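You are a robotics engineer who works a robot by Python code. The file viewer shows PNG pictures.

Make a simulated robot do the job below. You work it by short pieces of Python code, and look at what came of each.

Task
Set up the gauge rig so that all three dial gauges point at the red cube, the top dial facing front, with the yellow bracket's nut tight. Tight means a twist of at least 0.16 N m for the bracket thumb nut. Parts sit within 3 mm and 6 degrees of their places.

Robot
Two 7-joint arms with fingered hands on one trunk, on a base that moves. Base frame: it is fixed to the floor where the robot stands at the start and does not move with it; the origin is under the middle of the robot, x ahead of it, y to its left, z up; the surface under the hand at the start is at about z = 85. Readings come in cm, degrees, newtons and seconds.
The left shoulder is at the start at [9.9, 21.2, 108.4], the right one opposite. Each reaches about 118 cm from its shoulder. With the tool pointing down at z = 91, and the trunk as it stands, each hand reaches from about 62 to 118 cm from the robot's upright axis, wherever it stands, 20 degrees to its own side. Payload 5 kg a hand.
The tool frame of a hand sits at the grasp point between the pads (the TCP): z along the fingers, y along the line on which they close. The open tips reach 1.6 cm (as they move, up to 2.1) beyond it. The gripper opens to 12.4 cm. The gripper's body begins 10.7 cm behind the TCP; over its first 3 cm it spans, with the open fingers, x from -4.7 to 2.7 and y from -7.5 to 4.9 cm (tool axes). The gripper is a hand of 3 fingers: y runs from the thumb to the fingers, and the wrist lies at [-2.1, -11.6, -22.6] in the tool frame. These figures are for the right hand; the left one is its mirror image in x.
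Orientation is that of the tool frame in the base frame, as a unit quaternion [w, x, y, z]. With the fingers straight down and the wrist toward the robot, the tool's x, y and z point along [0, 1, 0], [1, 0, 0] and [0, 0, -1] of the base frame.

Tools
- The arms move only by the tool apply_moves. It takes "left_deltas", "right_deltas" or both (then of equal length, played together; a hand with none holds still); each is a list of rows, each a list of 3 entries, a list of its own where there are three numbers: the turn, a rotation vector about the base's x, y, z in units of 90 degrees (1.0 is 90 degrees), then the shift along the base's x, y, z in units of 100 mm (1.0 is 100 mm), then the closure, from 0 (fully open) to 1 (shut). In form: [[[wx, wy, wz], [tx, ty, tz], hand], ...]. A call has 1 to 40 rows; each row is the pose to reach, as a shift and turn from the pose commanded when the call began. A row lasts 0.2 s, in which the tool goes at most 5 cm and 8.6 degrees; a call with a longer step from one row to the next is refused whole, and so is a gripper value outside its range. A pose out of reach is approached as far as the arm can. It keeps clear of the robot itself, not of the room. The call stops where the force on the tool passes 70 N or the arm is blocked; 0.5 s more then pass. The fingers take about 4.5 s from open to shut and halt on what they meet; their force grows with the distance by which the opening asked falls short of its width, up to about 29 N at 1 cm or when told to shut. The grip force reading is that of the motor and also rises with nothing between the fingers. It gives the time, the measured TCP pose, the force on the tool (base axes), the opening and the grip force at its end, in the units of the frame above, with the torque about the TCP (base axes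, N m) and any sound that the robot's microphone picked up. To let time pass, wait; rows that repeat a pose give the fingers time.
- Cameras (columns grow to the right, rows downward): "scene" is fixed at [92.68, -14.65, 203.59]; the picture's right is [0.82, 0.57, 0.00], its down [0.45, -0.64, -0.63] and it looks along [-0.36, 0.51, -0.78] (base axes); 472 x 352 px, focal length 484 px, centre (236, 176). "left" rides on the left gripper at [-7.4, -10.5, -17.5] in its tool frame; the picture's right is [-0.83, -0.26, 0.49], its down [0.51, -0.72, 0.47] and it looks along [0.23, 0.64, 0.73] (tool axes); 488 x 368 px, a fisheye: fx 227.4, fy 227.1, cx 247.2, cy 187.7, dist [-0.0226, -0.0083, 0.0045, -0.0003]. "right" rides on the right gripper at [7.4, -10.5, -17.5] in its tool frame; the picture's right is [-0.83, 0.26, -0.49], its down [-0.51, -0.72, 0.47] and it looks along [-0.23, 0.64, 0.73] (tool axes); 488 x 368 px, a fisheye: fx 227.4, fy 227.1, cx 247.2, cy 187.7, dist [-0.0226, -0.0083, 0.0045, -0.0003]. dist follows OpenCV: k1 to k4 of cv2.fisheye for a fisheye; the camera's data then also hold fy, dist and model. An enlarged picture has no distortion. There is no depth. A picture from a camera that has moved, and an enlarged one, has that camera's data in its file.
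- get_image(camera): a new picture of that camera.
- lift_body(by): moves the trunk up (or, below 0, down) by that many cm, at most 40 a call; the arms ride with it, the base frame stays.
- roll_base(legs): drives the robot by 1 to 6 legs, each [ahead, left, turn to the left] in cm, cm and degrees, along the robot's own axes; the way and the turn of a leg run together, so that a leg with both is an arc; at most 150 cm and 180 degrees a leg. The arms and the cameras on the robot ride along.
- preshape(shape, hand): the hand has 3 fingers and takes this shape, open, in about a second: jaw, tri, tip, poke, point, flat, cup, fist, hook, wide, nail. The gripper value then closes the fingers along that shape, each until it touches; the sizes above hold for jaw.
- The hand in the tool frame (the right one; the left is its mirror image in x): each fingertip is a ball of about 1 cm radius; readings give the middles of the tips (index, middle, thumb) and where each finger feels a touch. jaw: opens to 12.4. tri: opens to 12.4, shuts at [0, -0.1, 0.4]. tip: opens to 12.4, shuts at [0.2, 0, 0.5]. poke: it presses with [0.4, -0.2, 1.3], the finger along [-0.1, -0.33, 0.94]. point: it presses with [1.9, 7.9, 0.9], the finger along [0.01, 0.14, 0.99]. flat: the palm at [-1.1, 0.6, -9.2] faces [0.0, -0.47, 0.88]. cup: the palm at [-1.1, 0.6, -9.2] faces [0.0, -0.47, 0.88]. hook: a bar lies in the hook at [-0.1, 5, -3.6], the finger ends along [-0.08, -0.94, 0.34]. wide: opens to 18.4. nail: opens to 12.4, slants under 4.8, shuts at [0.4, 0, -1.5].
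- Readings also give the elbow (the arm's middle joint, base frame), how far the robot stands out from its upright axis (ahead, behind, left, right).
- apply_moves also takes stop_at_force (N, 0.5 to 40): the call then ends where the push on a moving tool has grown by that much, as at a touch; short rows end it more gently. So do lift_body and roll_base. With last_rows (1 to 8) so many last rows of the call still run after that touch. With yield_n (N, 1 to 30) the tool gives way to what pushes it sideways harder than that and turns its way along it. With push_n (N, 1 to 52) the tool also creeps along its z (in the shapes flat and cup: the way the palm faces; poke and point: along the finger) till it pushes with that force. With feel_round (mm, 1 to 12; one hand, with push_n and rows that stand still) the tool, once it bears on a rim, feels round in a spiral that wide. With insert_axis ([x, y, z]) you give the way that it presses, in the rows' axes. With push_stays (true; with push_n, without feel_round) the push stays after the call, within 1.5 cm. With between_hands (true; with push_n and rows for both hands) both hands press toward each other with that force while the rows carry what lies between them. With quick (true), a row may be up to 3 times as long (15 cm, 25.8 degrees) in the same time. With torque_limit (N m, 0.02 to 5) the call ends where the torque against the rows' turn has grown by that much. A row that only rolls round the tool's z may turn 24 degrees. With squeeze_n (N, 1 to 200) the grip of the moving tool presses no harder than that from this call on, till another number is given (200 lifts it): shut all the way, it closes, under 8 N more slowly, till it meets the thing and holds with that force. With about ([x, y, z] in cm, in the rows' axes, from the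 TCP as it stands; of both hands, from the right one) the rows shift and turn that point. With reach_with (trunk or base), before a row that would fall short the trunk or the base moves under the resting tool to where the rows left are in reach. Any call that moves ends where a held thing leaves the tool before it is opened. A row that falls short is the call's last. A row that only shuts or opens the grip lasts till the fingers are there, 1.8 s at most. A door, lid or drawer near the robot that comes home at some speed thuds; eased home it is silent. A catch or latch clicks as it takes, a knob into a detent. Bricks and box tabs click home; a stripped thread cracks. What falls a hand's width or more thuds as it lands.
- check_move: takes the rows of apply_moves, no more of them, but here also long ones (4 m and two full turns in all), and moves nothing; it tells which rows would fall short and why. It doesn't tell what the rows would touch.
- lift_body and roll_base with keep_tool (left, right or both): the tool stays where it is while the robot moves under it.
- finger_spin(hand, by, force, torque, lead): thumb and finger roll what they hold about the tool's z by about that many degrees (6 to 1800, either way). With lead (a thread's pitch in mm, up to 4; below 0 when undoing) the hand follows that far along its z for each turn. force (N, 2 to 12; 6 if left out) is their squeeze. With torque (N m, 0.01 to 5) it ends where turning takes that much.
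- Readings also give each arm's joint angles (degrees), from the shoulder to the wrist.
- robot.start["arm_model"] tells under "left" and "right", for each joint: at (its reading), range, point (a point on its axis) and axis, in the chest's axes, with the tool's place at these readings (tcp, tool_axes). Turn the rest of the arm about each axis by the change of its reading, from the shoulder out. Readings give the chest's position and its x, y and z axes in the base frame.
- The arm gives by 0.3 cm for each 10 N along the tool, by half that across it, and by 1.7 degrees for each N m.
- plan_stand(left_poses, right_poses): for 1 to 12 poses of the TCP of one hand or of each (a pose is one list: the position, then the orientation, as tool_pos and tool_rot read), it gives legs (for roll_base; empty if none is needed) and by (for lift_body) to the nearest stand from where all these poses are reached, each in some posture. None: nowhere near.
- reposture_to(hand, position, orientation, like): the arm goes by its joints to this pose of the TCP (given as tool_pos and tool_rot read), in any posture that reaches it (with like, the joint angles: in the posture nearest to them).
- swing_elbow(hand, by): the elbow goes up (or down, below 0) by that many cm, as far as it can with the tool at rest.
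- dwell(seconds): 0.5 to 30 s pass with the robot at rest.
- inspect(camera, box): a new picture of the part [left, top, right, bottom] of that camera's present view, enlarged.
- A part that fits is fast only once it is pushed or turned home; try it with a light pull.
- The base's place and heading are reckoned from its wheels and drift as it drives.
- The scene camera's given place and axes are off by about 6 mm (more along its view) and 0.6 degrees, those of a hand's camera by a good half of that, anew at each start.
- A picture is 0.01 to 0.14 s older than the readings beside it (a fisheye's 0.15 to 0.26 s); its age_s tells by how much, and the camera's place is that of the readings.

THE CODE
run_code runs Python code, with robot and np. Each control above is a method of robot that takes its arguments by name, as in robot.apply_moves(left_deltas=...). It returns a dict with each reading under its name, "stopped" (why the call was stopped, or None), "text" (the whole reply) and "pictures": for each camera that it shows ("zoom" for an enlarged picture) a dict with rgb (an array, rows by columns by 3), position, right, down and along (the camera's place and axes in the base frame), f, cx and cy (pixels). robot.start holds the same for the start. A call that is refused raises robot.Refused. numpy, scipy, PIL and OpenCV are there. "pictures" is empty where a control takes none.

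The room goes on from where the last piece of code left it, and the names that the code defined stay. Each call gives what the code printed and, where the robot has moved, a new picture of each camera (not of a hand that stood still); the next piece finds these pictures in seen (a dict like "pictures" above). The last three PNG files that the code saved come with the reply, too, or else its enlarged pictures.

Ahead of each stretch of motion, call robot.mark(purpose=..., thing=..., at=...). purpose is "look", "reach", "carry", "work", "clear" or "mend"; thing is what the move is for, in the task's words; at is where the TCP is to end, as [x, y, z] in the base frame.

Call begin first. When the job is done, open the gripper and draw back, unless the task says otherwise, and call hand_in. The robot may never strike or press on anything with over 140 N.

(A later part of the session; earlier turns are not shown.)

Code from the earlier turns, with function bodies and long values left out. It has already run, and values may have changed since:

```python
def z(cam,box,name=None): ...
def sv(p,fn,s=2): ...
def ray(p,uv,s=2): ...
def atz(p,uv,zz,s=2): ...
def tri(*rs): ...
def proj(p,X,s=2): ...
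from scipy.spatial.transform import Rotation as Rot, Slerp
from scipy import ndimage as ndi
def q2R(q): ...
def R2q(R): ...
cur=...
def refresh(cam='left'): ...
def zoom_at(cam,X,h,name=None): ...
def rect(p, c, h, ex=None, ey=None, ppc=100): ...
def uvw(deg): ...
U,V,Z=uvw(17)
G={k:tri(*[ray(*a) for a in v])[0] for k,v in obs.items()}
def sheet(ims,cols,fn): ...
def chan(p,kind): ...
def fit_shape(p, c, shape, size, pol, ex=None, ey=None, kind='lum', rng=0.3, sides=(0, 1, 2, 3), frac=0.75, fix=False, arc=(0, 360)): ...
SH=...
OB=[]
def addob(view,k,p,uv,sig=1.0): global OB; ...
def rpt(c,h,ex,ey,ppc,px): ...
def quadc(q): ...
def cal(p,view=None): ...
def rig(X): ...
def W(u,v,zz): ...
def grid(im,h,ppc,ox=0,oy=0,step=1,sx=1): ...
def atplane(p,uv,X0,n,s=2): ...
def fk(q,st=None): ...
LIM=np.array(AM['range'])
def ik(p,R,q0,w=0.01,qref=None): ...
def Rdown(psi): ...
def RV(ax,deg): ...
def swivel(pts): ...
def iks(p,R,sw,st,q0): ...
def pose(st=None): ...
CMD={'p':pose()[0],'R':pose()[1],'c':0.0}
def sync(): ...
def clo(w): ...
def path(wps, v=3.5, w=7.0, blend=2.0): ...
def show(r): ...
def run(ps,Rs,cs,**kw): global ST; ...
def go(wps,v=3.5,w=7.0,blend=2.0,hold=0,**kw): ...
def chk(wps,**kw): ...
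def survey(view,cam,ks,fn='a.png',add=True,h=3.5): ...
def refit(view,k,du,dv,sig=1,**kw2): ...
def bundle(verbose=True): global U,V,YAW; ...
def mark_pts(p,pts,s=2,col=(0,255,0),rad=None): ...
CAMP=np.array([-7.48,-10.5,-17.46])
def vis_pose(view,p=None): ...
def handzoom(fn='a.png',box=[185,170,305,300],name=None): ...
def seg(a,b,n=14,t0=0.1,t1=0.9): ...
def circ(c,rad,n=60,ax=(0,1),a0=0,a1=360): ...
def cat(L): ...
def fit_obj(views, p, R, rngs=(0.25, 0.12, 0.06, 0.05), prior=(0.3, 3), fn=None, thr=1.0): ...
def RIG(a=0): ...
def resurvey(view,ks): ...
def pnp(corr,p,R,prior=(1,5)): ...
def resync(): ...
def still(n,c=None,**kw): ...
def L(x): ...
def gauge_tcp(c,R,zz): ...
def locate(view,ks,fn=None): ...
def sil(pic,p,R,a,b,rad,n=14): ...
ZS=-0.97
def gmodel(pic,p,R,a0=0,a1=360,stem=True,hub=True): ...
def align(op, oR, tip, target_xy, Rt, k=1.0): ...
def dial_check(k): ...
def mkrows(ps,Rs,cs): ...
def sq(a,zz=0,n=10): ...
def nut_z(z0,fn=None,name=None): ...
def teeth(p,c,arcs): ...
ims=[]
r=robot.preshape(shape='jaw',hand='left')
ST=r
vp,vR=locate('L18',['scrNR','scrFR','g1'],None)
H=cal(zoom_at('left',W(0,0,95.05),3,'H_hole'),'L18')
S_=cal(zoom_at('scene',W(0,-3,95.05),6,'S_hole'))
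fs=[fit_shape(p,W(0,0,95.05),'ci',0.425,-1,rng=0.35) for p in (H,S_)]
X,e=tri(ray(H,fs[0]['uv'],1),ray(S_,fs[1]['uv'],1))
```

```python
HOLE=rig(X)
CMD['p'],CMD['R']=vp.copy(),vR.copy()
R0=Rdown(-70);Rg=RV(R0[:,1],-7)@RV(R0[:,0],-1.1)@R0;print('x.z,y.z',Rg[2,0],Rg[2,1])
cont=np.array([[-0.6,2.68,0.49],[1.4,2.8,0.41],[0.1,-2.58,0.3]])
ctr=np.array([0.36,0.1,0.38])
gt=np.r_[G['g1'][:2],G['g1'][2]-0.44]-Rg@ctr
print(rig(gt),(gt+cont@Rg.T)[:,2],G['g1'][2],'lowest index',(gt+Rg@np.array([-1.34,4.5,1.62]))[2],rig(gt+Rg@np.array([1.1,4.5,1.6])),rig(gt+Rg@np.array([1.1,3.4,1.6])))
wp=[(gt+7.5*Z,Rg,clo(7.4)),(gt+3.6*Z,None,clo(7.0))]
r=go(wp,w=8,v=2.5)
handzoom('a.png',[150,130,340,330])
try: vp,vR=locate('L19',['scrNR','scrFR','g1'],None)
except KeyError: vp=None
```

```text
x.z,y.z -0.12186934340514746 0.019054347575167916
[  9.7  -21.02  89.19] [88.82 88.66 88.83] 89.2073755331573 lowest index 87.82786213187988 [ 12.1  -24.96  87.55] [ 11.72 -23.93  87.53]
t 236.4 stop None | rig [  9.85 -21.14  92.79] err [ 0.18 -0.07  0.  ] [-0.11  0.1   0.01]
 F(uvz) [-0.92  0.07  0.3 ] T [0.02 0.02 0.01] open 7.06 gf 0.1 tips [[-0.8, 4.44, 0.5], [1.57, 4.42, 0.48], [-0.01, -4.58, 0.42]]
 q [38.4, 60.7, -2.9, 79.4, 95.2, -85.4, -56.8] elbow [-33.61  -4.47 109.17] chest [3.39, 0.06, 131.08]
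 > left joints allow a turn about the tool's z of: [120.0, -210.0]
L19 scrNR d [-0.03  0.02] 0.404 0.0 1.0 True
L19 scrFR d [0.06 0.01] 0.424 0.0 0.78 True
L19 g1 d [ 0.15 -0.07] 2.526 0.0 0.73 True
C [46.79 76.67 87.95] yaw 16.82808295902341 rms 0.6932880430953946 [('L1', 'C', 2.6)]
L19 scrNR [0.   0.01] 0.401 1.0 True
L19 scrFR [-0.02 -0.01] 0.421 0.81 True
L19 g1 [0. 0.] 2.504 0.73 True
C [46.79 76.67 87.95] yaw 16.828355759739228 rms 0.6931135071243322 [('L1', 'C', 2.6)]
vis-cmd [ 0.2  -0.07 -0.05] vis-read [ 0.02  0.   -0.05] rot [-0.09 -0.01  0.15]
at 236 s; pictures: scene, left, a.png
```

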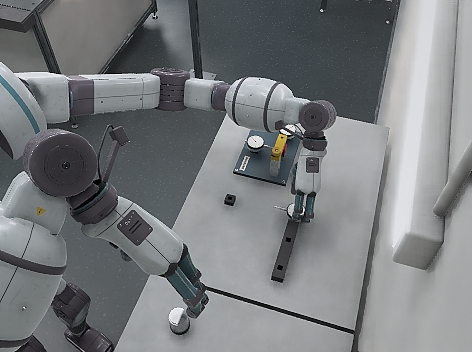

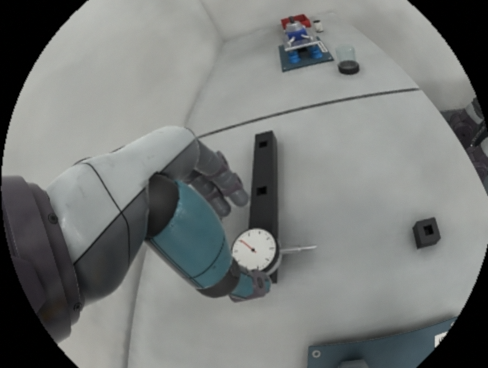

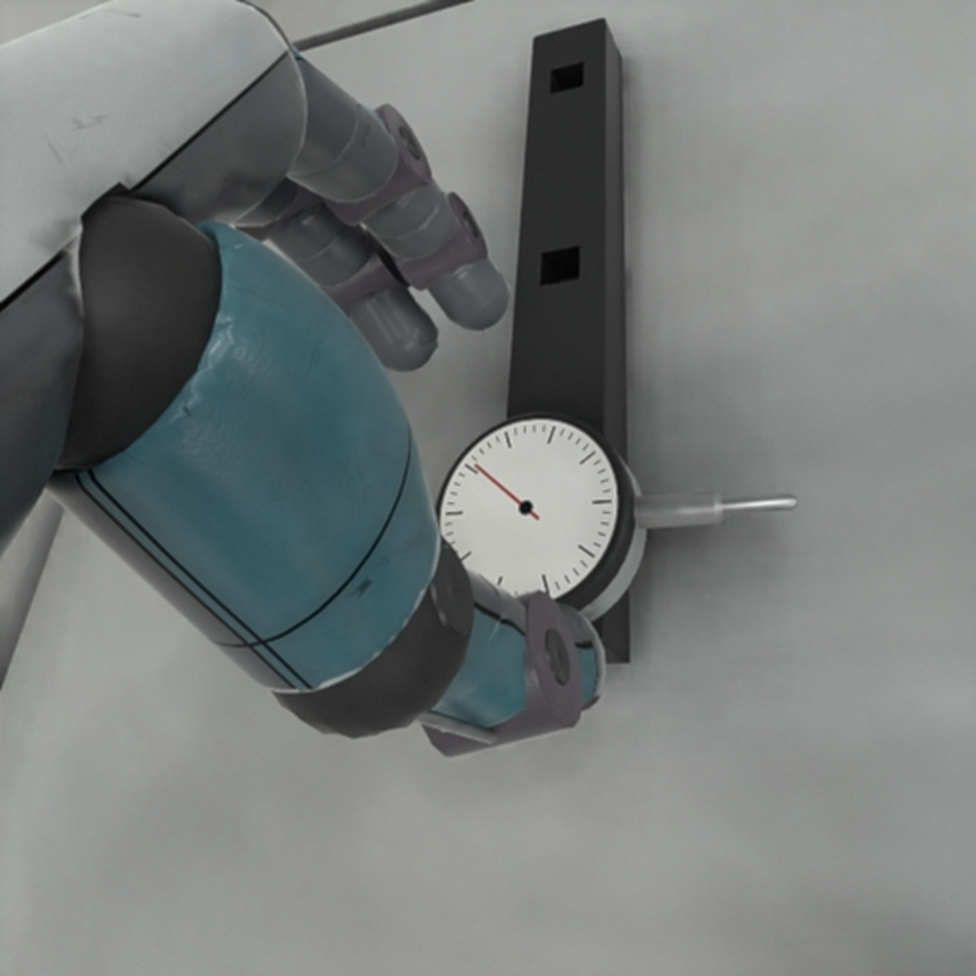

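```python
CMD['p'],CMD['R']=vp.copy(),vR.copy()
gt=np.r_[G['g1'][:2],G['g1'][2]-0.50]-Rg@ctr
r=go([(gt,Rg,None)],v=1.0,blend=1.5,stop_at_force=5)
if r['stopped']: resync();gt=CMD['p']+0.08*Z
if gt[2]<89.35:
    r=run([gt]*3,[CMD['R']]*3,[clo(6.0),1.0,1.0],squeeze_n=20)
handzoom('a.png',[185,170,335,300],'H_t0');sv(zoom_at('scene',CMD['p']-1.5*U,7,'S_t0'),'b.png')
SHg=SH['g1'];SH['g1']=('ci',2.5,1,dict(rng=0.2,arc=(130,330)))
vp,vR=locate('L20',['scrNR','scrFR','g1'],None)
```

```text
t 238.4 stop None | rig [  9.57 -20.84  89.21] err [-0.18  0.13  0.1 ] [-0.07 -0.    0.15]
 F(uvz) [ 0.29 -0.09 -0.2 ] T [-0.03 -0.    0.03] open 7.06 gf 0.1 tips [[-0.8, 4.44, 0.5], [1.57, 4.42, 0.48], [-0.01, -4.58, 0.42]]
 q [36.8, 59.1, -3.2, 77.7, 94.2, -83.7, -59.4] elbow [-34.31  -4.76 107.39] chest [3.39, 0.07, 131.08]
 > left joints allow a turn about the tool's z of: [120.0, -210.0]
t 240.4 stop None | rig [  9.56 -20.84  89.21] err [-0.19  0.13  0.1 ] [0.04 0.03 0.15]
 F(uvz) [-0.7  -0.94 -1.1 ] T [-0.01  0.    0.  ] open 4.76 gf 19.7 tips [[-0.86, 3.29, 0.53], [1.62, 3.33, 0.43], [0.01, -3.38, 0.26]]
 q [36.8, 59.1, -3.3, 77.8, 94.1, -83.7, -59.3] elbow [-34.03  -5.03 107.73] chest [3.39, 0.07, 131.08]
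 > left_mean force: [0.12, -0.29, -0.02]
 > left_touch: [[-0.47, 2.75, 0.39], [1.25, 2.73, 0.44], [0.03, -2.64, 0.3]]
 > left joints allow a turn about the tool's z of: [120.0, -210.0]
L20 scrNR d [ 0.09 -0.06] 0.402 0.0 0.78 True
L20 scrFR d [ 0.09 -0.11] 0.424 0.0 0.77 True
L20 g1 d [ 0.14 -0.06] 2.516 0.0 0.96 True
C [46.8  76.65 87.93] yaw 16.808539638228975 rms 0.7406933800173333 [('L1', 'C', 2.6), ('L20', 'scrFR', 2.8)]
L20 scrNR [-0.01  0.01] 0.402 0.81 True
L20 scrFR [-0.02 -0.04] 0.423 0.77 True
L20 g1 [0. 0.] 2.514 0.96 True
C [46.8  76.65 87.93] yaw 16.808628039206482 rms 0.7403160278105667 [('L1', 'C', 2.6), ('L20', 'scrFR', 2.8)]
vis-cmd [-0.01  0.02  0.  ] vis-read [ 0.17 -0.11 -0.09] rot [-0.07 -0.12  0.04]
at 240 s; pictures: scene, left, a.png, b.png
```

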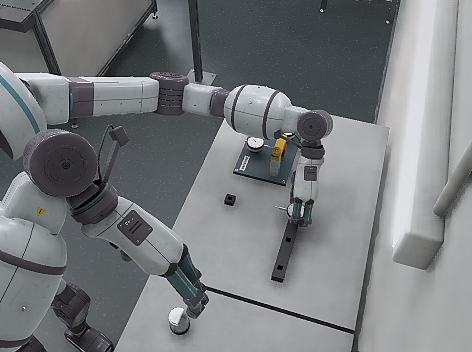

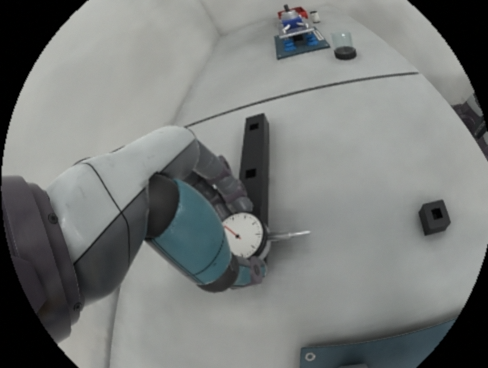

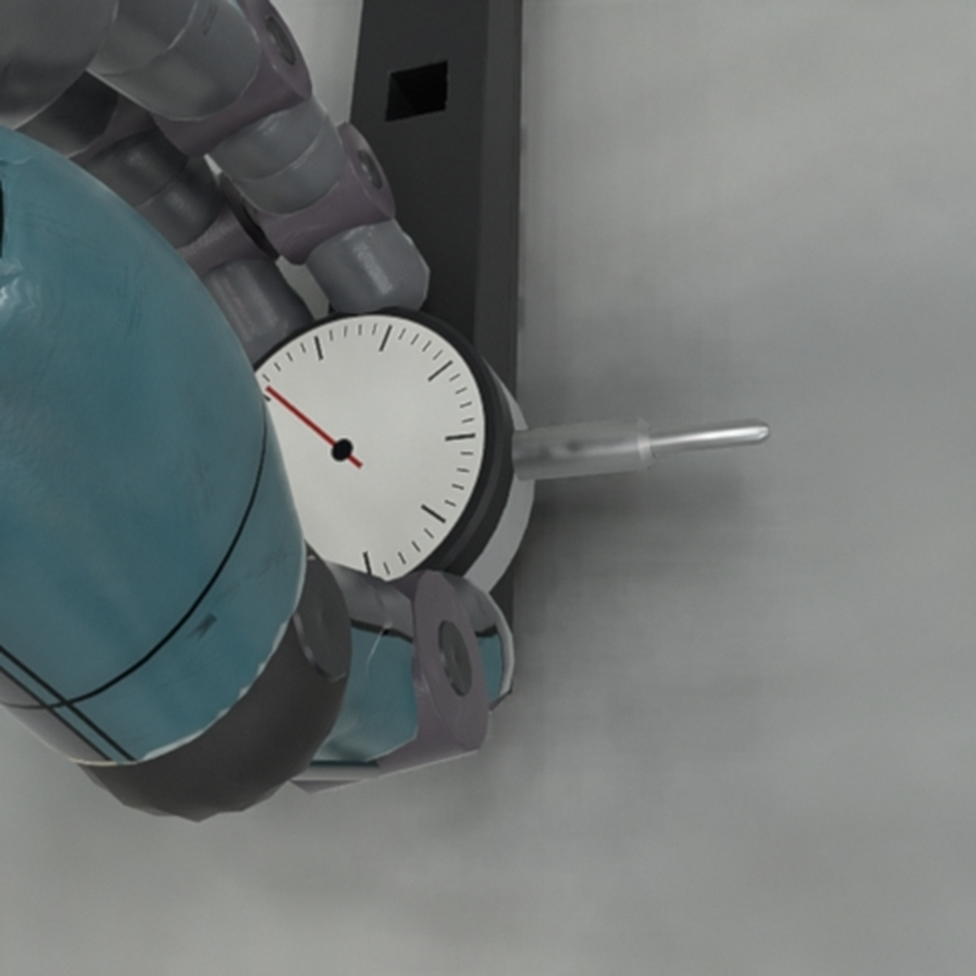

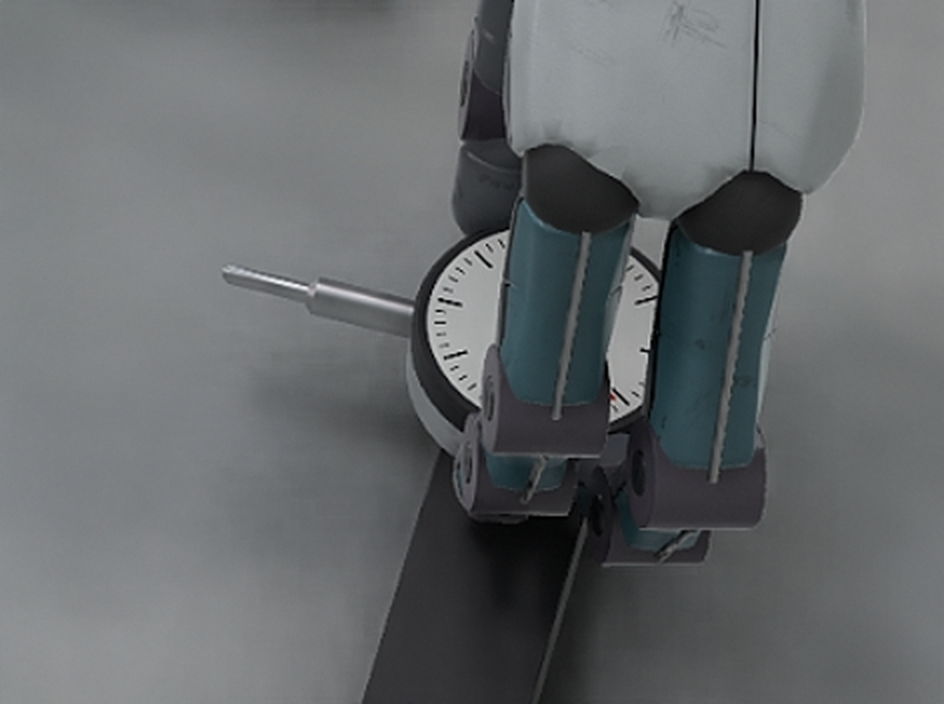

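```python
GP=vR.T@(G['g1']-vp);GR=vR.T@RIG();print(GP)
OB=[o for o in OB if not(o['view']=='L20' and o['k']=='g1')];bundle(False)
CMD['p'],CMD['R']=vis_pose('L20')
Hh=cal('H_hole','L18');Sh=cal('S_hole');HOLE=rig(tri(ray(Hh,fs[0]['uv'],1),ray(Sh,fs[1]['uv'],1))[0]);print(HOLE)
RT=np.stack([Z,V,-U],1);Rt=RT@GR.T
dial=W(HOLE[0]+ZS,HOLE[1],HOLE[2]+6.8+1.0);hov=dial-Rt@GP;R0=CMD['R']
robot.mark(purpose='carry',thing='top dial gauge',at=L(hov-5.0*Z))
r=go([(CMD['p']+2.8*Z,None,None)],v=0.8,blend=1,stop_at_force=20)
wp=[(W(9,-14,102),RV(V,-42)@R0,None),(W(3.5,-2.5,106),RV(V,-82)@R0,None),(hov+2*Z,Rt,None),(hov,None,None)]
ps,Rs,cs=path(wp,v=2.6,w=6.5)
for p,R in list(zip(ps,Rs))[::2]: print('tip',rig(p+R@(GP+GR@np.array([-6.8,0,ZS]))).round(1),'cam',rig(p+R@CAMP).round(1),'wrist',rig(p+R@np.array([2.1,-11.6,-22.6])).round(1))
c_=chk(wp+[(hov-5.2*Z,None,None)],v=2.6,w=6.5)
if r['stopped'] is None and abs(r['left_opening']-4.76)<0.3 and 'every row is in reach' in c_['text']:
    r=go(wp,v=2.6,w=6.5)
    handzoom('a.png',[195,160,375,310],'H_t1');sv(zoom_at('scene',W(0,0,99.5),7,'S_t1'),'b.png')
```

```text
[ 0.3   0.16 -0.09]
C [46.8  76.65 87.95] yaw 16.8085917797089 rms 0.6946488555426472 [('L1', 'C', 2.6)]
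[-0.02 -0.03 94.94]
t 242.1 stop None | rig [  9.52 -20.86  92.13] err [-0.22  0.01  0.2 ] [ 0.03  0.1  -0.  ]
 F(uvz) [-0.12 -0.38 -0.6 ] T [-0.01  0.04 -0.01] open 4.77 gf 20.2 tips [[-0.86, 3.29, 0.53], [1.65, 3.41, 0.45], [0.01, -3.38, 0.26]]
 q [37.6, 60.4, -2.6, 79.3, 94.9, -85.1, -57.3] elbow [-33.75  -4.63 108.86] chest [3.4, 0.08, 131.08]
 > left_touch: [[-0.47, 2.69, 0.43], [1.33, 2.83, 0.48], [0.1, -2.59, 0.26]]
 > left joints allow a turn about the tool's z of: [120.0, -210.0]
tip [  3.3 -20.7  91.2] cam [  0.4 -12.3 110.1] wrist [  9.4  -7.7 114.2]
tip [  3.4 -18.9  92.6] cam [ -2.9 -10.5 110.6] wrist [  5.1  -5.9 116.4]
tip [  3.8 -16.9  94.4] cam [ -6.2  -8.4 110.5] wrist [  0.3  -3.8 117.9]
tip [  4.5 -14.8  96.3] cam [ -8.9  -6.3 109.8] wrist [ -4.1  -1.7 118.5]
tip [  4.4 -11.7  97.3] cam [-11.6  -3.3 107.6] wrist [ -8.7   1.4 117.1]
tip [ 4.  -8.1 97.9] cam [-13.9   0.3 104.5] wrist [-13.2   5.  114.4]
tip [ 3.7 -4.5 98.9] cam [-15.2   4.  101.4] wrist [-16.7   8.6 111.2]
tip [ 1.9 -1.4 98.8] cam [-17.1   7.   97.9] wrist [-20.3  11.6 107.3]
tip [ 0.  -0.  96.6] cam [-18.9   8.4  94.3] wrist [-22.8  13.  103.4]
20 every row is in reach
left fingertips at the last pose, as now bent (base frame): [[47.0, 73.1, 97.5], [47.0, 73.8, 99.9], [45.1, 79.5, 96.1]]
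t 246.1 stop None | rig [ -1.1    0.11 102.41] err [-0.18  0.05  0.01] [0.14 0.26 0.31]
 F(uvz) [-0.35  0.21 -1.4 ] T [-0.    0.03  0.01] open 4.77 gf 19.5 tips [[-0.86, 3.29, 0.53], [1.58, 3.46, 0.4], [0.01, -3.38, 0.26]]
 q [9.9, 27.4, 64.5, 92.3, 115.1, -76.7, -139.6] elbow [-54.49 -15.7   90.33] chest [3.44, 0.09, 131.29]
 > left_touch: [[-0.51, 2.62, 0.45], [1.32, 2.81, 0.47], [0.14, -2.61, 0.3]]
 > left joints allow a turn about the tool's z of: [70.0, -160.0]
at 246 s; pictures: scene, left, a.png, b.png
```

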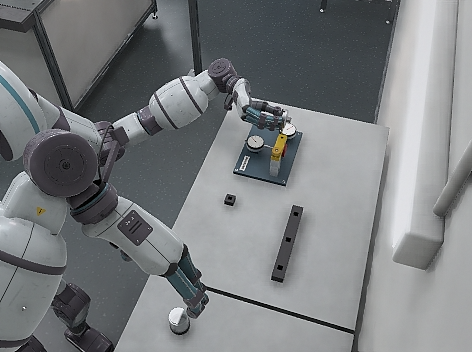

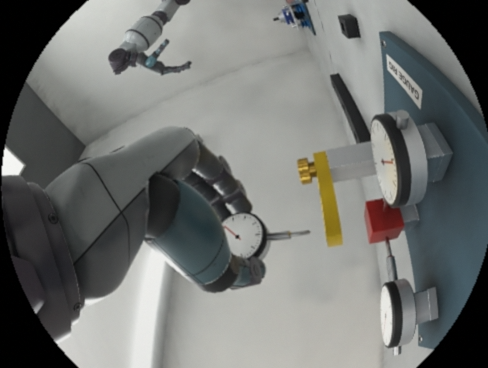

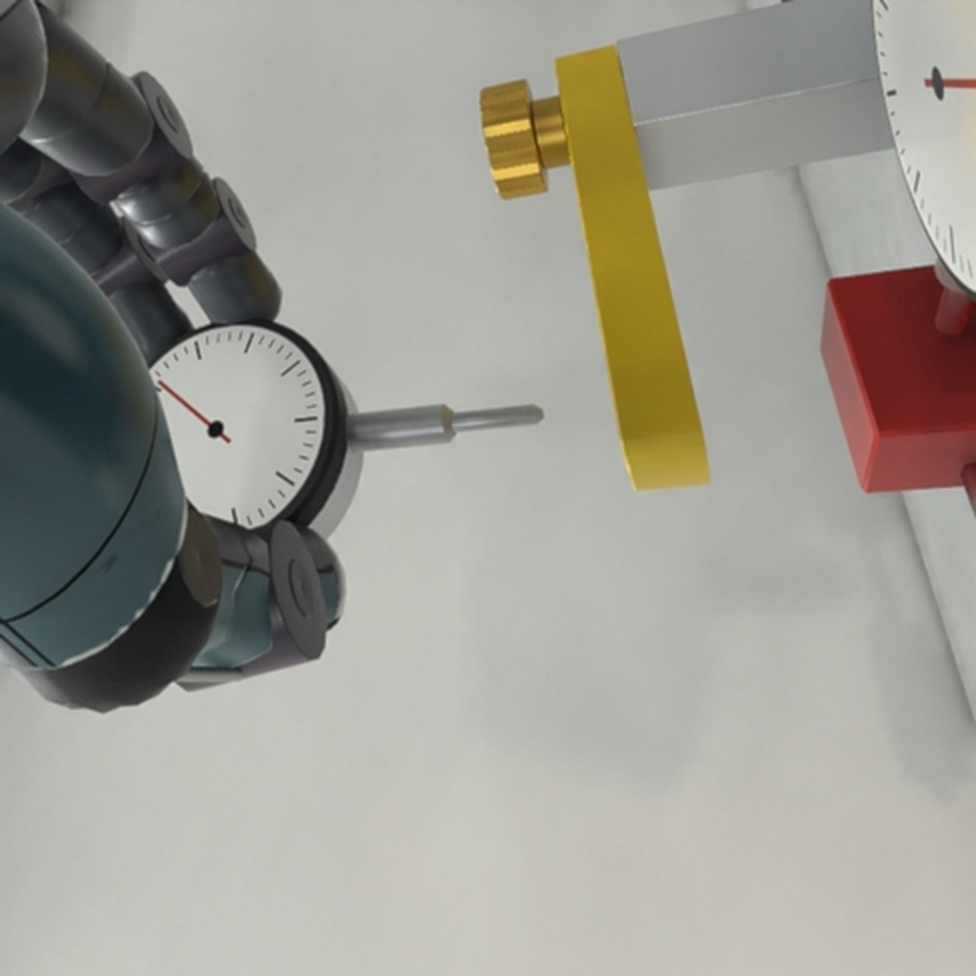

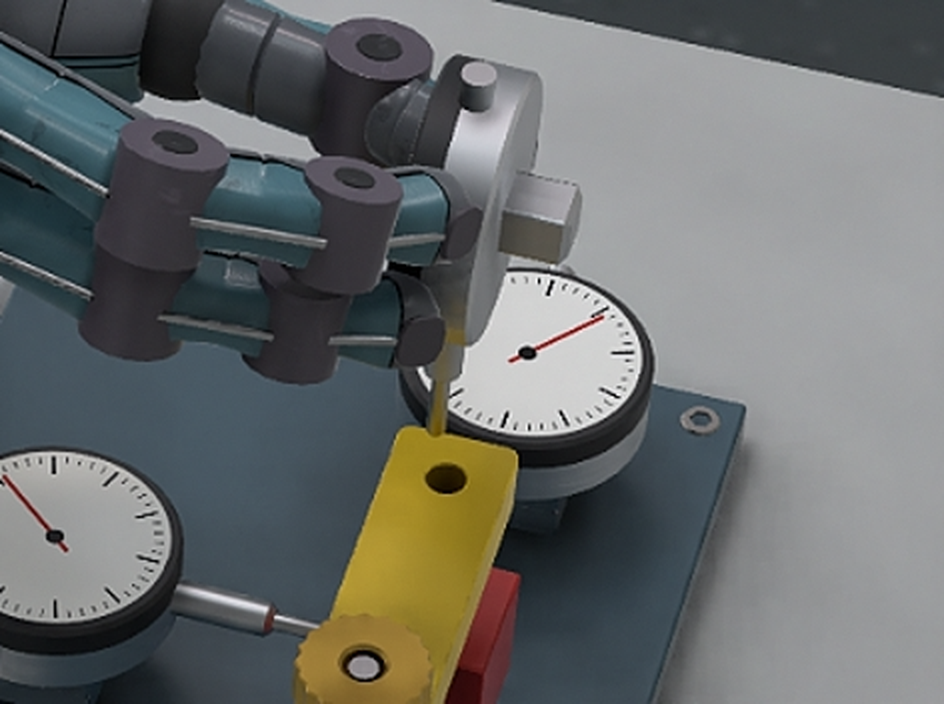

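```python
refresh('left');cur['left']['cam']='left'
S_=cal('S_t1');zc=G['C'][2]
for k,kk in (('gA','A'),('gB','B')):
    p=cal(zoom_at('scene',G[kk]+1.8*Z,4));f=fit_shape(p,G[kk]+1.83*Z,'ci',2.5,1,rng=0.2);G[k]=f['X'];print(k,rig(f['X']),f['inl'])
H0=cal('H_t1');Ha=cal(zoom_at('left',G['gA'],3.3,'H_tA'));Hb=cal(zoom_at('left',G['gB'],3.3,'H_tB'))
c0=W(0,0,93);rel=lambda X:rig(X)-np.array([0,0,93])
h=1.48;zt=zc+2.98-93;cr=lambda x,y,zz:RV(Z,-0.9)@np.array([x,y,zz])
m0=cat([seg((-1.29,-8.49,0.5),(-1.29,-8.49,-2)),seg((-1.29,-5.91,0.5),(-1.29,-5.91,-4)),seg((1.29,-5.91,0.5),(1.29,-5.91,-4)),
 seg(cr(-h,-h,zt),cr(h,-h,zt)),seg(cr(h,-h,zt),cr(h,h,zt)),seg(cr(h,h,zt),cr(h,h,zt-1.6)),seg(cr(-h,-h,zt),cr(-h,-h,zt-1.6)),seg(cr(-h,h,zt),cr(-h,h,zt-1.4))])
pa,Ra=fit_obj([(H0,m0),(Ha,circ(rel(G['gA']),2.51)),(Hb,circ(rel(G['gB']),2.51))],c0,RIG(),rngs=(0.25,0.12,0.06,0.04),prior=(0.15,0.15),fn='a.png')
def fixcam(p,pa,Ra):
    D=RIG()@Ra.T;q=dict(p);q.update(position=c0+D@(p['position']-pa),right=D@p['right'],down=D@p['down'],along=D@p['along']);return q
H=fixcam(H0,pa,Ra)
sv(zoom_at('scene',W(0,0,96),3,'S_t1b'),'b.png')
```

```text
gA [-8.39  0.01 90.36] 1.0
gB [ 0.01  8.46 90.36] 0.7111111111111111
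fit rig [ 0.15 -0.09 92.7 ] turn(uvz) [-0.25  0.08 -0.9 ] inl 0.8 sd [0.01 0.   0.   0.02 0.04 0.05]
at 246 s; pictures: a.png, b.png
```

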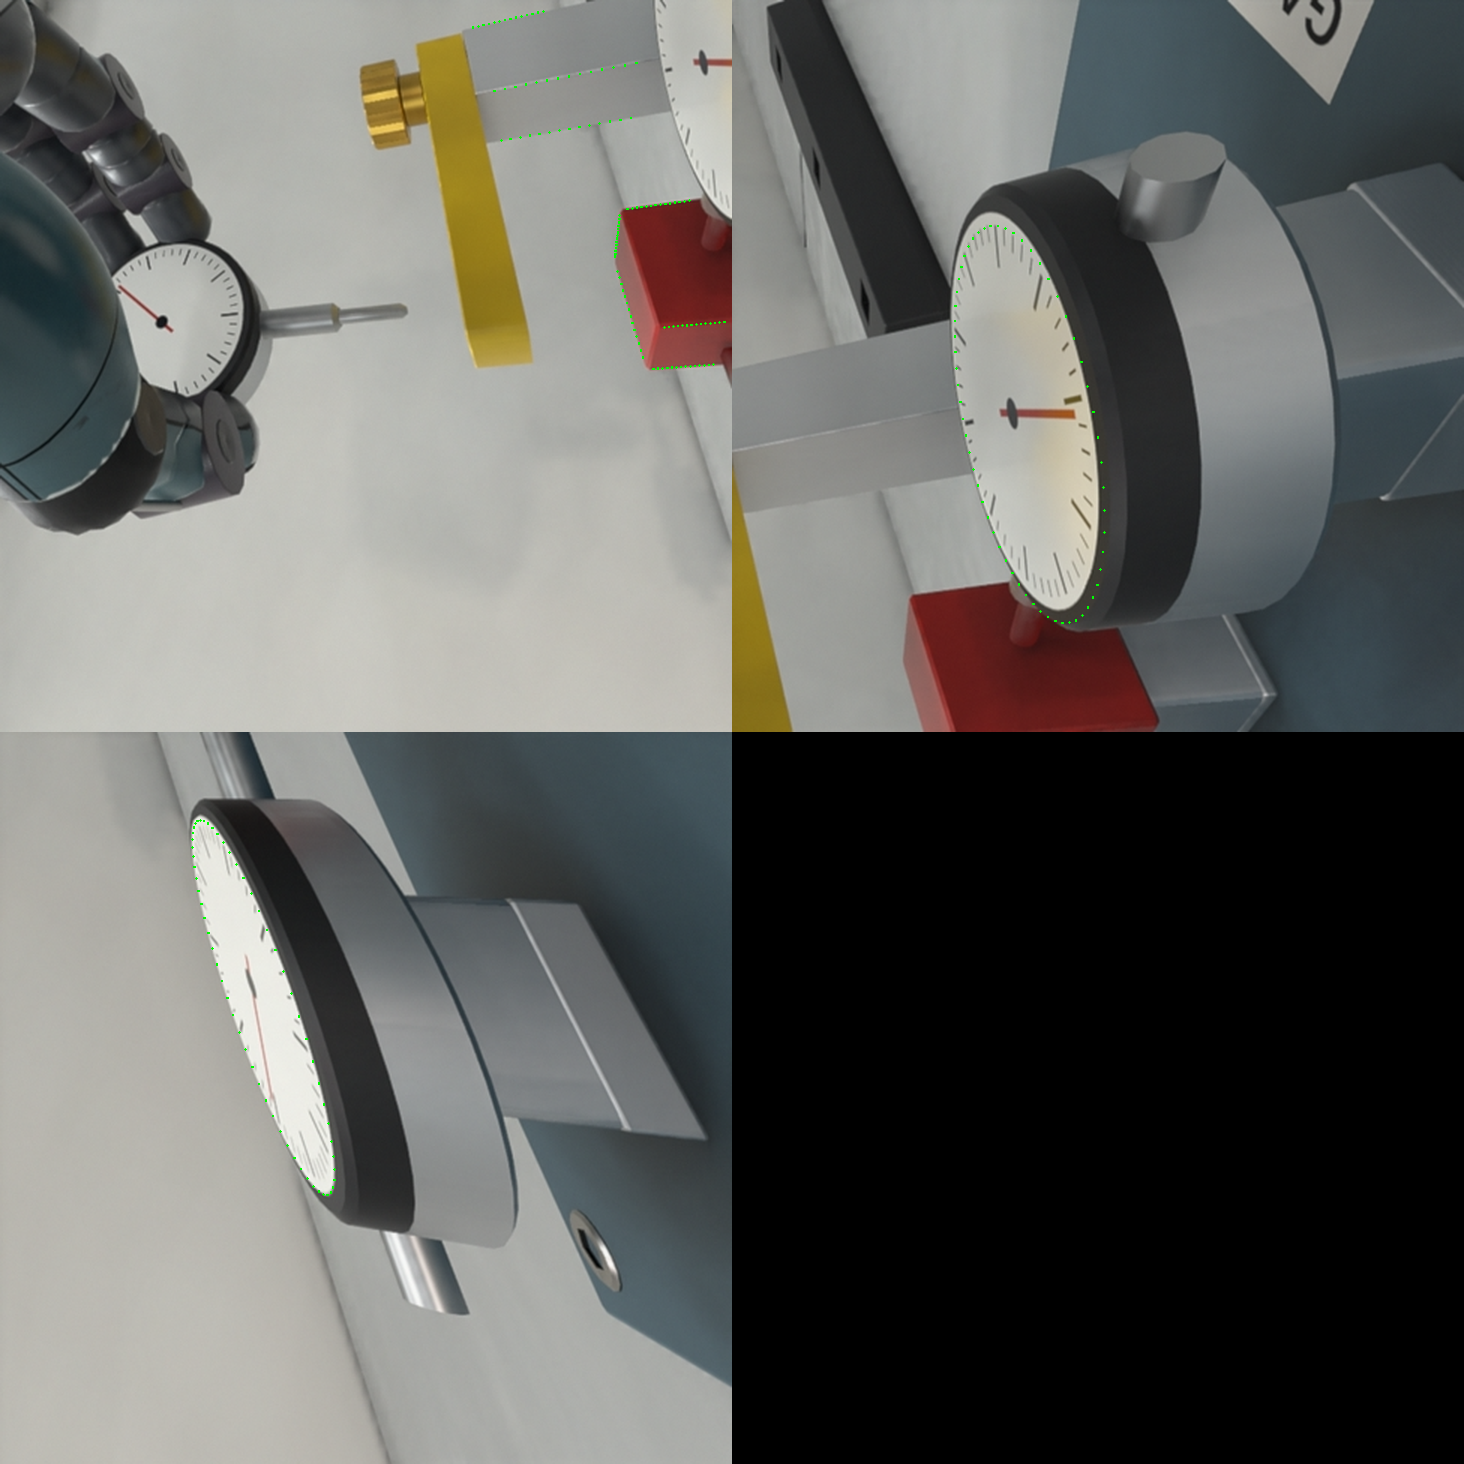

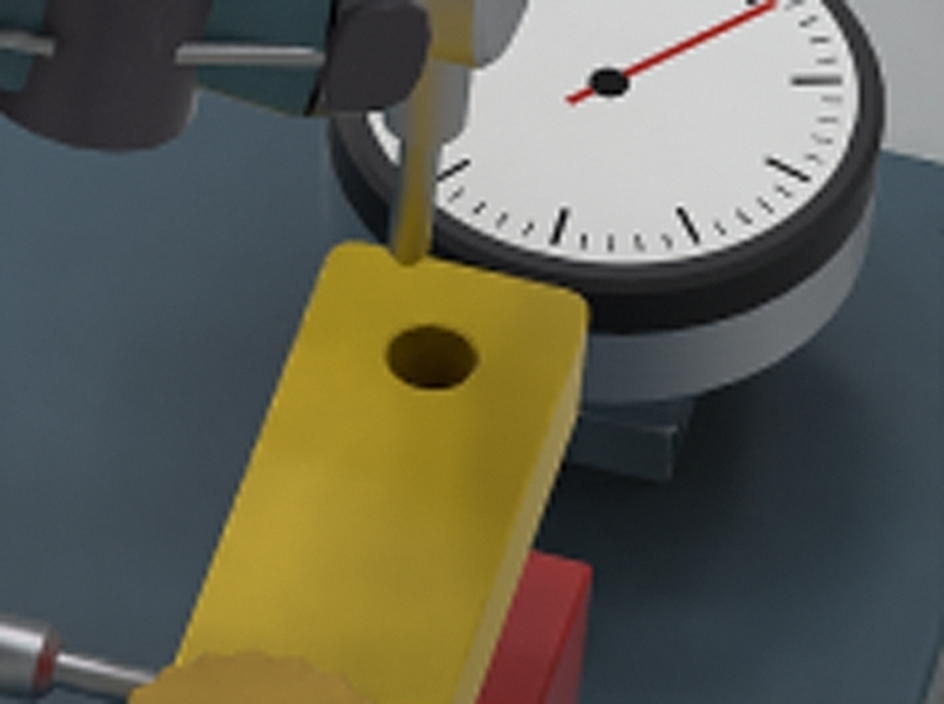

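```python
k=2/1.5
corr=[(Ha,rel(G['gA'])+[0,0,.02],np.array([280,413])*k),(Hb,rel(G['gB'])+[0,0,.02],np.array([251,251])*k),(Hb,rel(G['scrFL']),np.array([593,518])*k),
(H0,cr(-h,-h,zt),(830,280)),(H0,cr(h,-h,zt),(821,350)),(H0,cr(h,h,zt),(867,491)),(H0,cr(-h,h,zt),(877,433)),
(H0,(-1.29,-8.49,0.6),(619,41)),(H0,(-1.29,-5.91,0.6),(636,125))]
pa,Ra=pnp(corr,c0,RIG(),(0.3,0.3))
pa,Ra=fit_obj([(H0,m0),(Ha,circ(rel(G['gA']),2.51)),(Hb,circ(rel(G['gB']),2.51))],pa,Ra,rngs=(0.05,0.04),prior=(0.1,0.1))
print(np.stack([U,V,Z])@np.degrees(Rot.from_matrix(Ra@RIG().T).as_rotvec()))
H=fixcam(H0,pa,Ra);Sb=cal('S_t1b')
print('tip',*[(rig(a),b) for a,b in [tri(ray(H,(538,414)),ray(Sb,(410,250)))]])
gp,gR=CMD['p']+CMD['R']@GP,CMD['R']@GR
gp,gR=pnp([(H,(0,0,0.02),(216,429)),(H,(-6.65,0,ZS),(535,414)),(H,(-4.85,0,ZS),(444,424)),(S_,(-6.65,0,ZS),proj(S_,atz(Sb,(410,249),96))),(S_,(3.5,0,ZS),(478,75))],gp,gR,(0.5,2))
mS=cat([circ((3.5,0,ZS),0.35,20,ax=(1,2))]+sil(S_,gp,gR,(-5.4,0,ZS),(-6.6,0,ZS),0.2)+[circ((0,0,-1.83),2.68,20,a0=30,a1=80),circ((0,0,-1.83),2.68,20,a0=160,a1=215)])
gp,gR=fit_obj([(H,gmodel(H,gp,gR,115,320)),(S_,mS)],gp,gR,rngs=(0.07,0.05,0.04),prior=(0.1,1),fn='a.png')
print('tilt',np.stack([U,V,Z])@np.degrees(Rot.from_matrix(gR@RT.T).as_rotvec()))
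for x in (-6.8,-5,-2.7): print(x,rig(gp+gR@np.array([x,0,ZS])))
print(HOLE)
```

```text
pnp [ 0.11 -0.13 92.66] [0.05 0.27 0.3 ] [-0.3 -0.1  1.2  1.5 -1.  -0.3 -0.3 -1.5  1.  -0.8 -1.   0.3  0.3 -0.3  0.1  0.4  0.2  0.7]
fit rig [ 0.08 -0.14 92.71] turn(uvz) [-0.13 -0.2  -0.3 ] inl 0.79 sd [0.01 0.   0.   0.02 0.02 0.03]
[-0.07  0.06  0.  ]
tip (array([-0.31,  0.04, 96.35]), [0.07, 0.07])
pnp [ -1.2    0.02 103.08] [ 0.71  0.59 -2.49] [ 0.3 -1.6  0.7 -0.7  1.9 -1.5  1.1 -2.7  0.7 -1.5]
fit rig [ -1.22   0.09 103.09] turn(uvz) [-0.43  0.28  2.15] inl 0.72 sd [0.01 0.   0.   0.06 0.07 0.15]
tilt [ 0.26  0.88 -0.34]
-6.8 [-0.35  0.12 96.28]
-5 [-0.33  0.11 98.08]
-2.7 [ -0.29   0.1  100.38]
[-0.02 -0.03 94.94]
at 246 s; pictures: a.png
```

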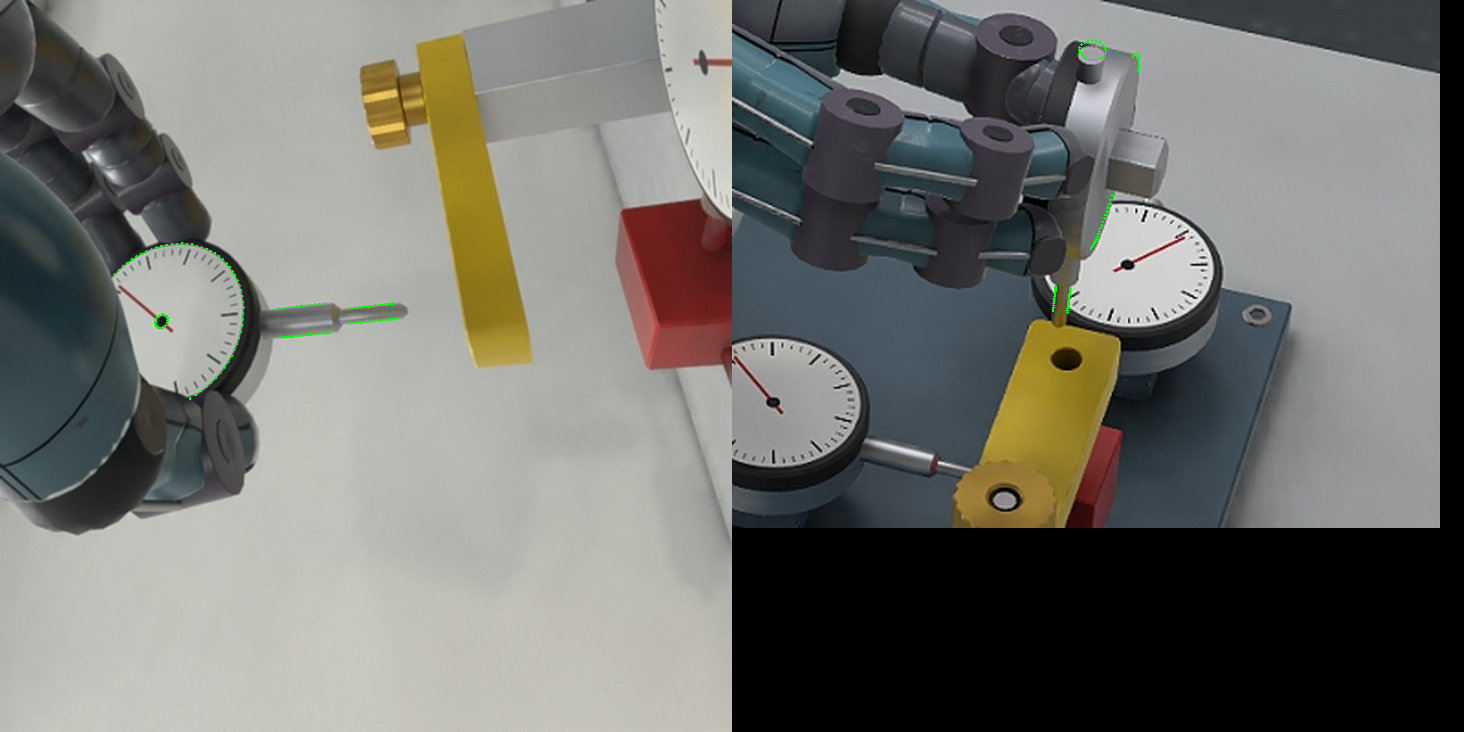

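```python
p1,R1=align(gp-0.02*V,gR,(-5,0,ZS),W(*HOLE),RV(U,-0.4)@RT,0.9);print(np.stack([U,V,Z])@(p1-CMD['p']))
drop=gp[2]-(HOLE[2]+2.8);z0=pose()[0][2];zc0=CMD['p'][2]
r=go([(p1-0.5*Z,R1,None),(p1-(drop+0.05)*Z,None,None)],v=0.28,blend=1,stop_at_force=5)
print('planned',drop,'went',z0-pose()[0][2])
if r['stopped']: CMD['p']=np.r_[CMD['p'][:2],zc0-(z0-pose()[0][2])]
handzoom('a.png',[195,140,375,310],'H_t2');sv(zoom_at('scene',W(0,-1,96),7,'S_t2'),'b.png')
```

```text
[ 0.25 -0.08 -0.01]
t 250.7 stop None | rig [-0.95 -0.11 97.18] err [-0.24 -0.12  0.19] [-0.06  0.27  0.32]
 F(uvz) [-0.07 -0.92  4.4 ] T [-0.04 -0.02 -0.02] open 4.71 gf 19.8 tips [[-0.98, 3.3, 0.47], [1.51, 3.51, 0.42], [0.15, -3.34, 0.29]]
 q [11.4, 24.7, 63.7, 87.9, 114.9, -78.4, -145.6] elbow [-53.72 -17.5   88.55] chest [3.35, -0.07, 131.16]
 > left_touch: [[-0.54, 2.73, 0.43], [1.31, 2.8, 0.55], [0.28, -2.57, 0.28]]
 > left joints allow a turn about the tool's z of: [50.0, -170.0]
planned 5.35027361258976 went 5.22999999999999
at 251 s; pictures: scene, left, a.png, b.png
```

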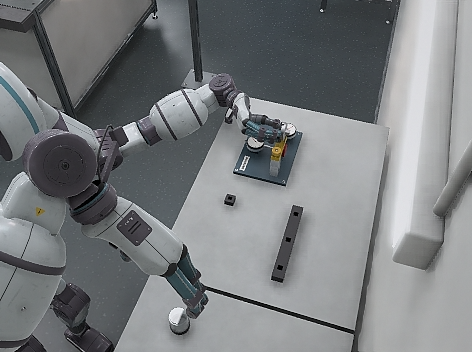

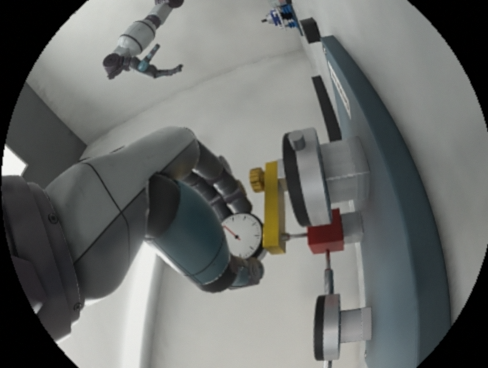

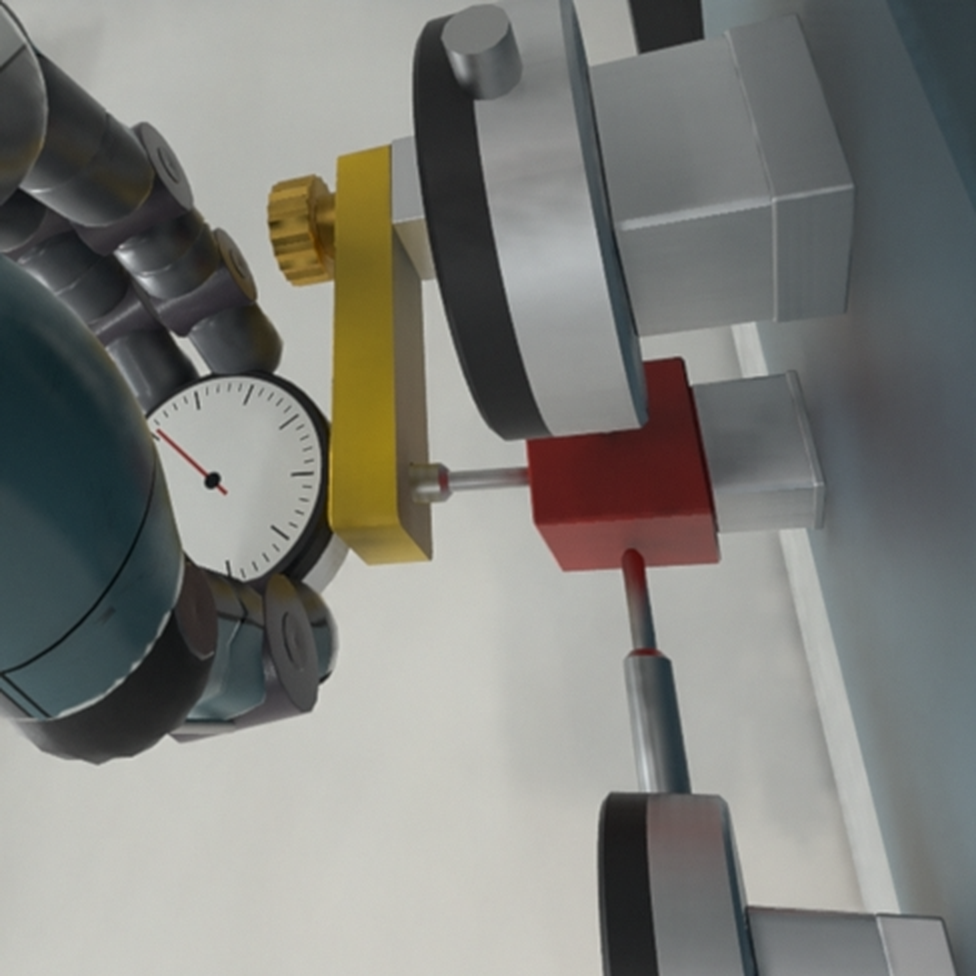

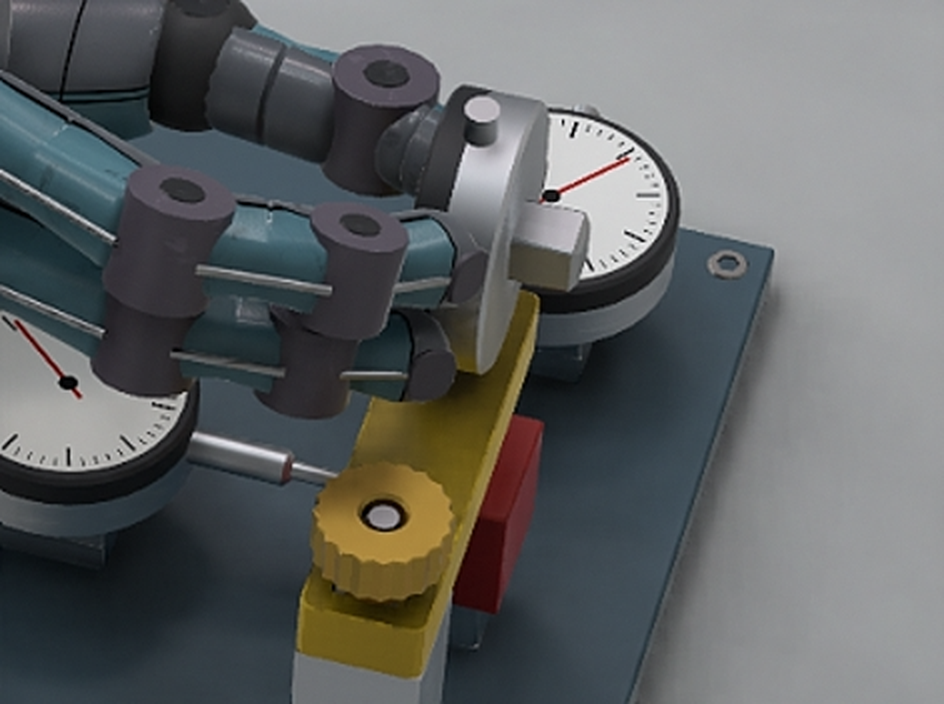

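```python
def top_check(fn):
    S_=cal(zoom_at('scene',W(0.3,0,98.5),4.2))
    c=W(HOLE[0]+ZS,HOLE[1],97.8);a=0.59
    m=cat([circ((3.5,0,ZS),0.33,20,ax=(1,2)),circ((0,0,-1.8),2.68,40,a0=-140,a1=75),
      seg((a,a,-2.0),(a,a,-3.0)),seg((a,-a,-2.0),(a,-a,-3.0)),seg((-a,-a,-2.0),(-a,-a,-3.0))])
    p,R=fit_obj([(S_,m)],c,RT,rngs=(0.2,0.1,0.06),prior=(0.05,1.5),fn=fn)
    return p,R
top_check('a.png')
robot.mark(purpose='clear',thing='top dial gauge',at=L(W(-13,0,108)))
r=run([CMD['p']+0.08*Z]*2,[CMD['R']]*2,[clo(5.4),clo(6.2)])
top_check('b.png')
handzoom('c.png',[195,140,375,310],'H_t3');
```

```text
fit rig [-1.04 -0.08 97.8 ] turn(uvz) [ 2.25 -1.19 -1.48] inl 0.75 sd [0.02 0.04 0.05 0.22 0.29 0.21]
t 252.9 stop None | rig [-0.94 -0.07 97.17] err [-0.24 -0.07  0.1 ] [-0.08  0.35  0.32]
 F(uvz) [-0.18  0.79  0.3 ] T [ 0.01  0.01 -0.02] open 6.18 gf 0.1 tips [[-0.94, 3.99, 0.45], [1.46, 4.13, 0.43], [0.11, -4.2, 0.44]]
 q [11.3, 24.7, 63.7, 88.0, 114.8, -78.3, -145.5] elbow [-54.28 -17.54  88.69] chest [3.31, 0.01, 131.17]
 > left joints allow a turn about the tool's z of: [50.0, -170.0]
fit rig [-0.94 -0.02 97.82] turn(uvz) [ 0.79  0.05 -1.1 ] inl 0.76 sd [0.03 0.05 0.05 0.24 0.29 0.19]
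at 253 s; pictures: scene, left, a.png, b.png, c.png
```

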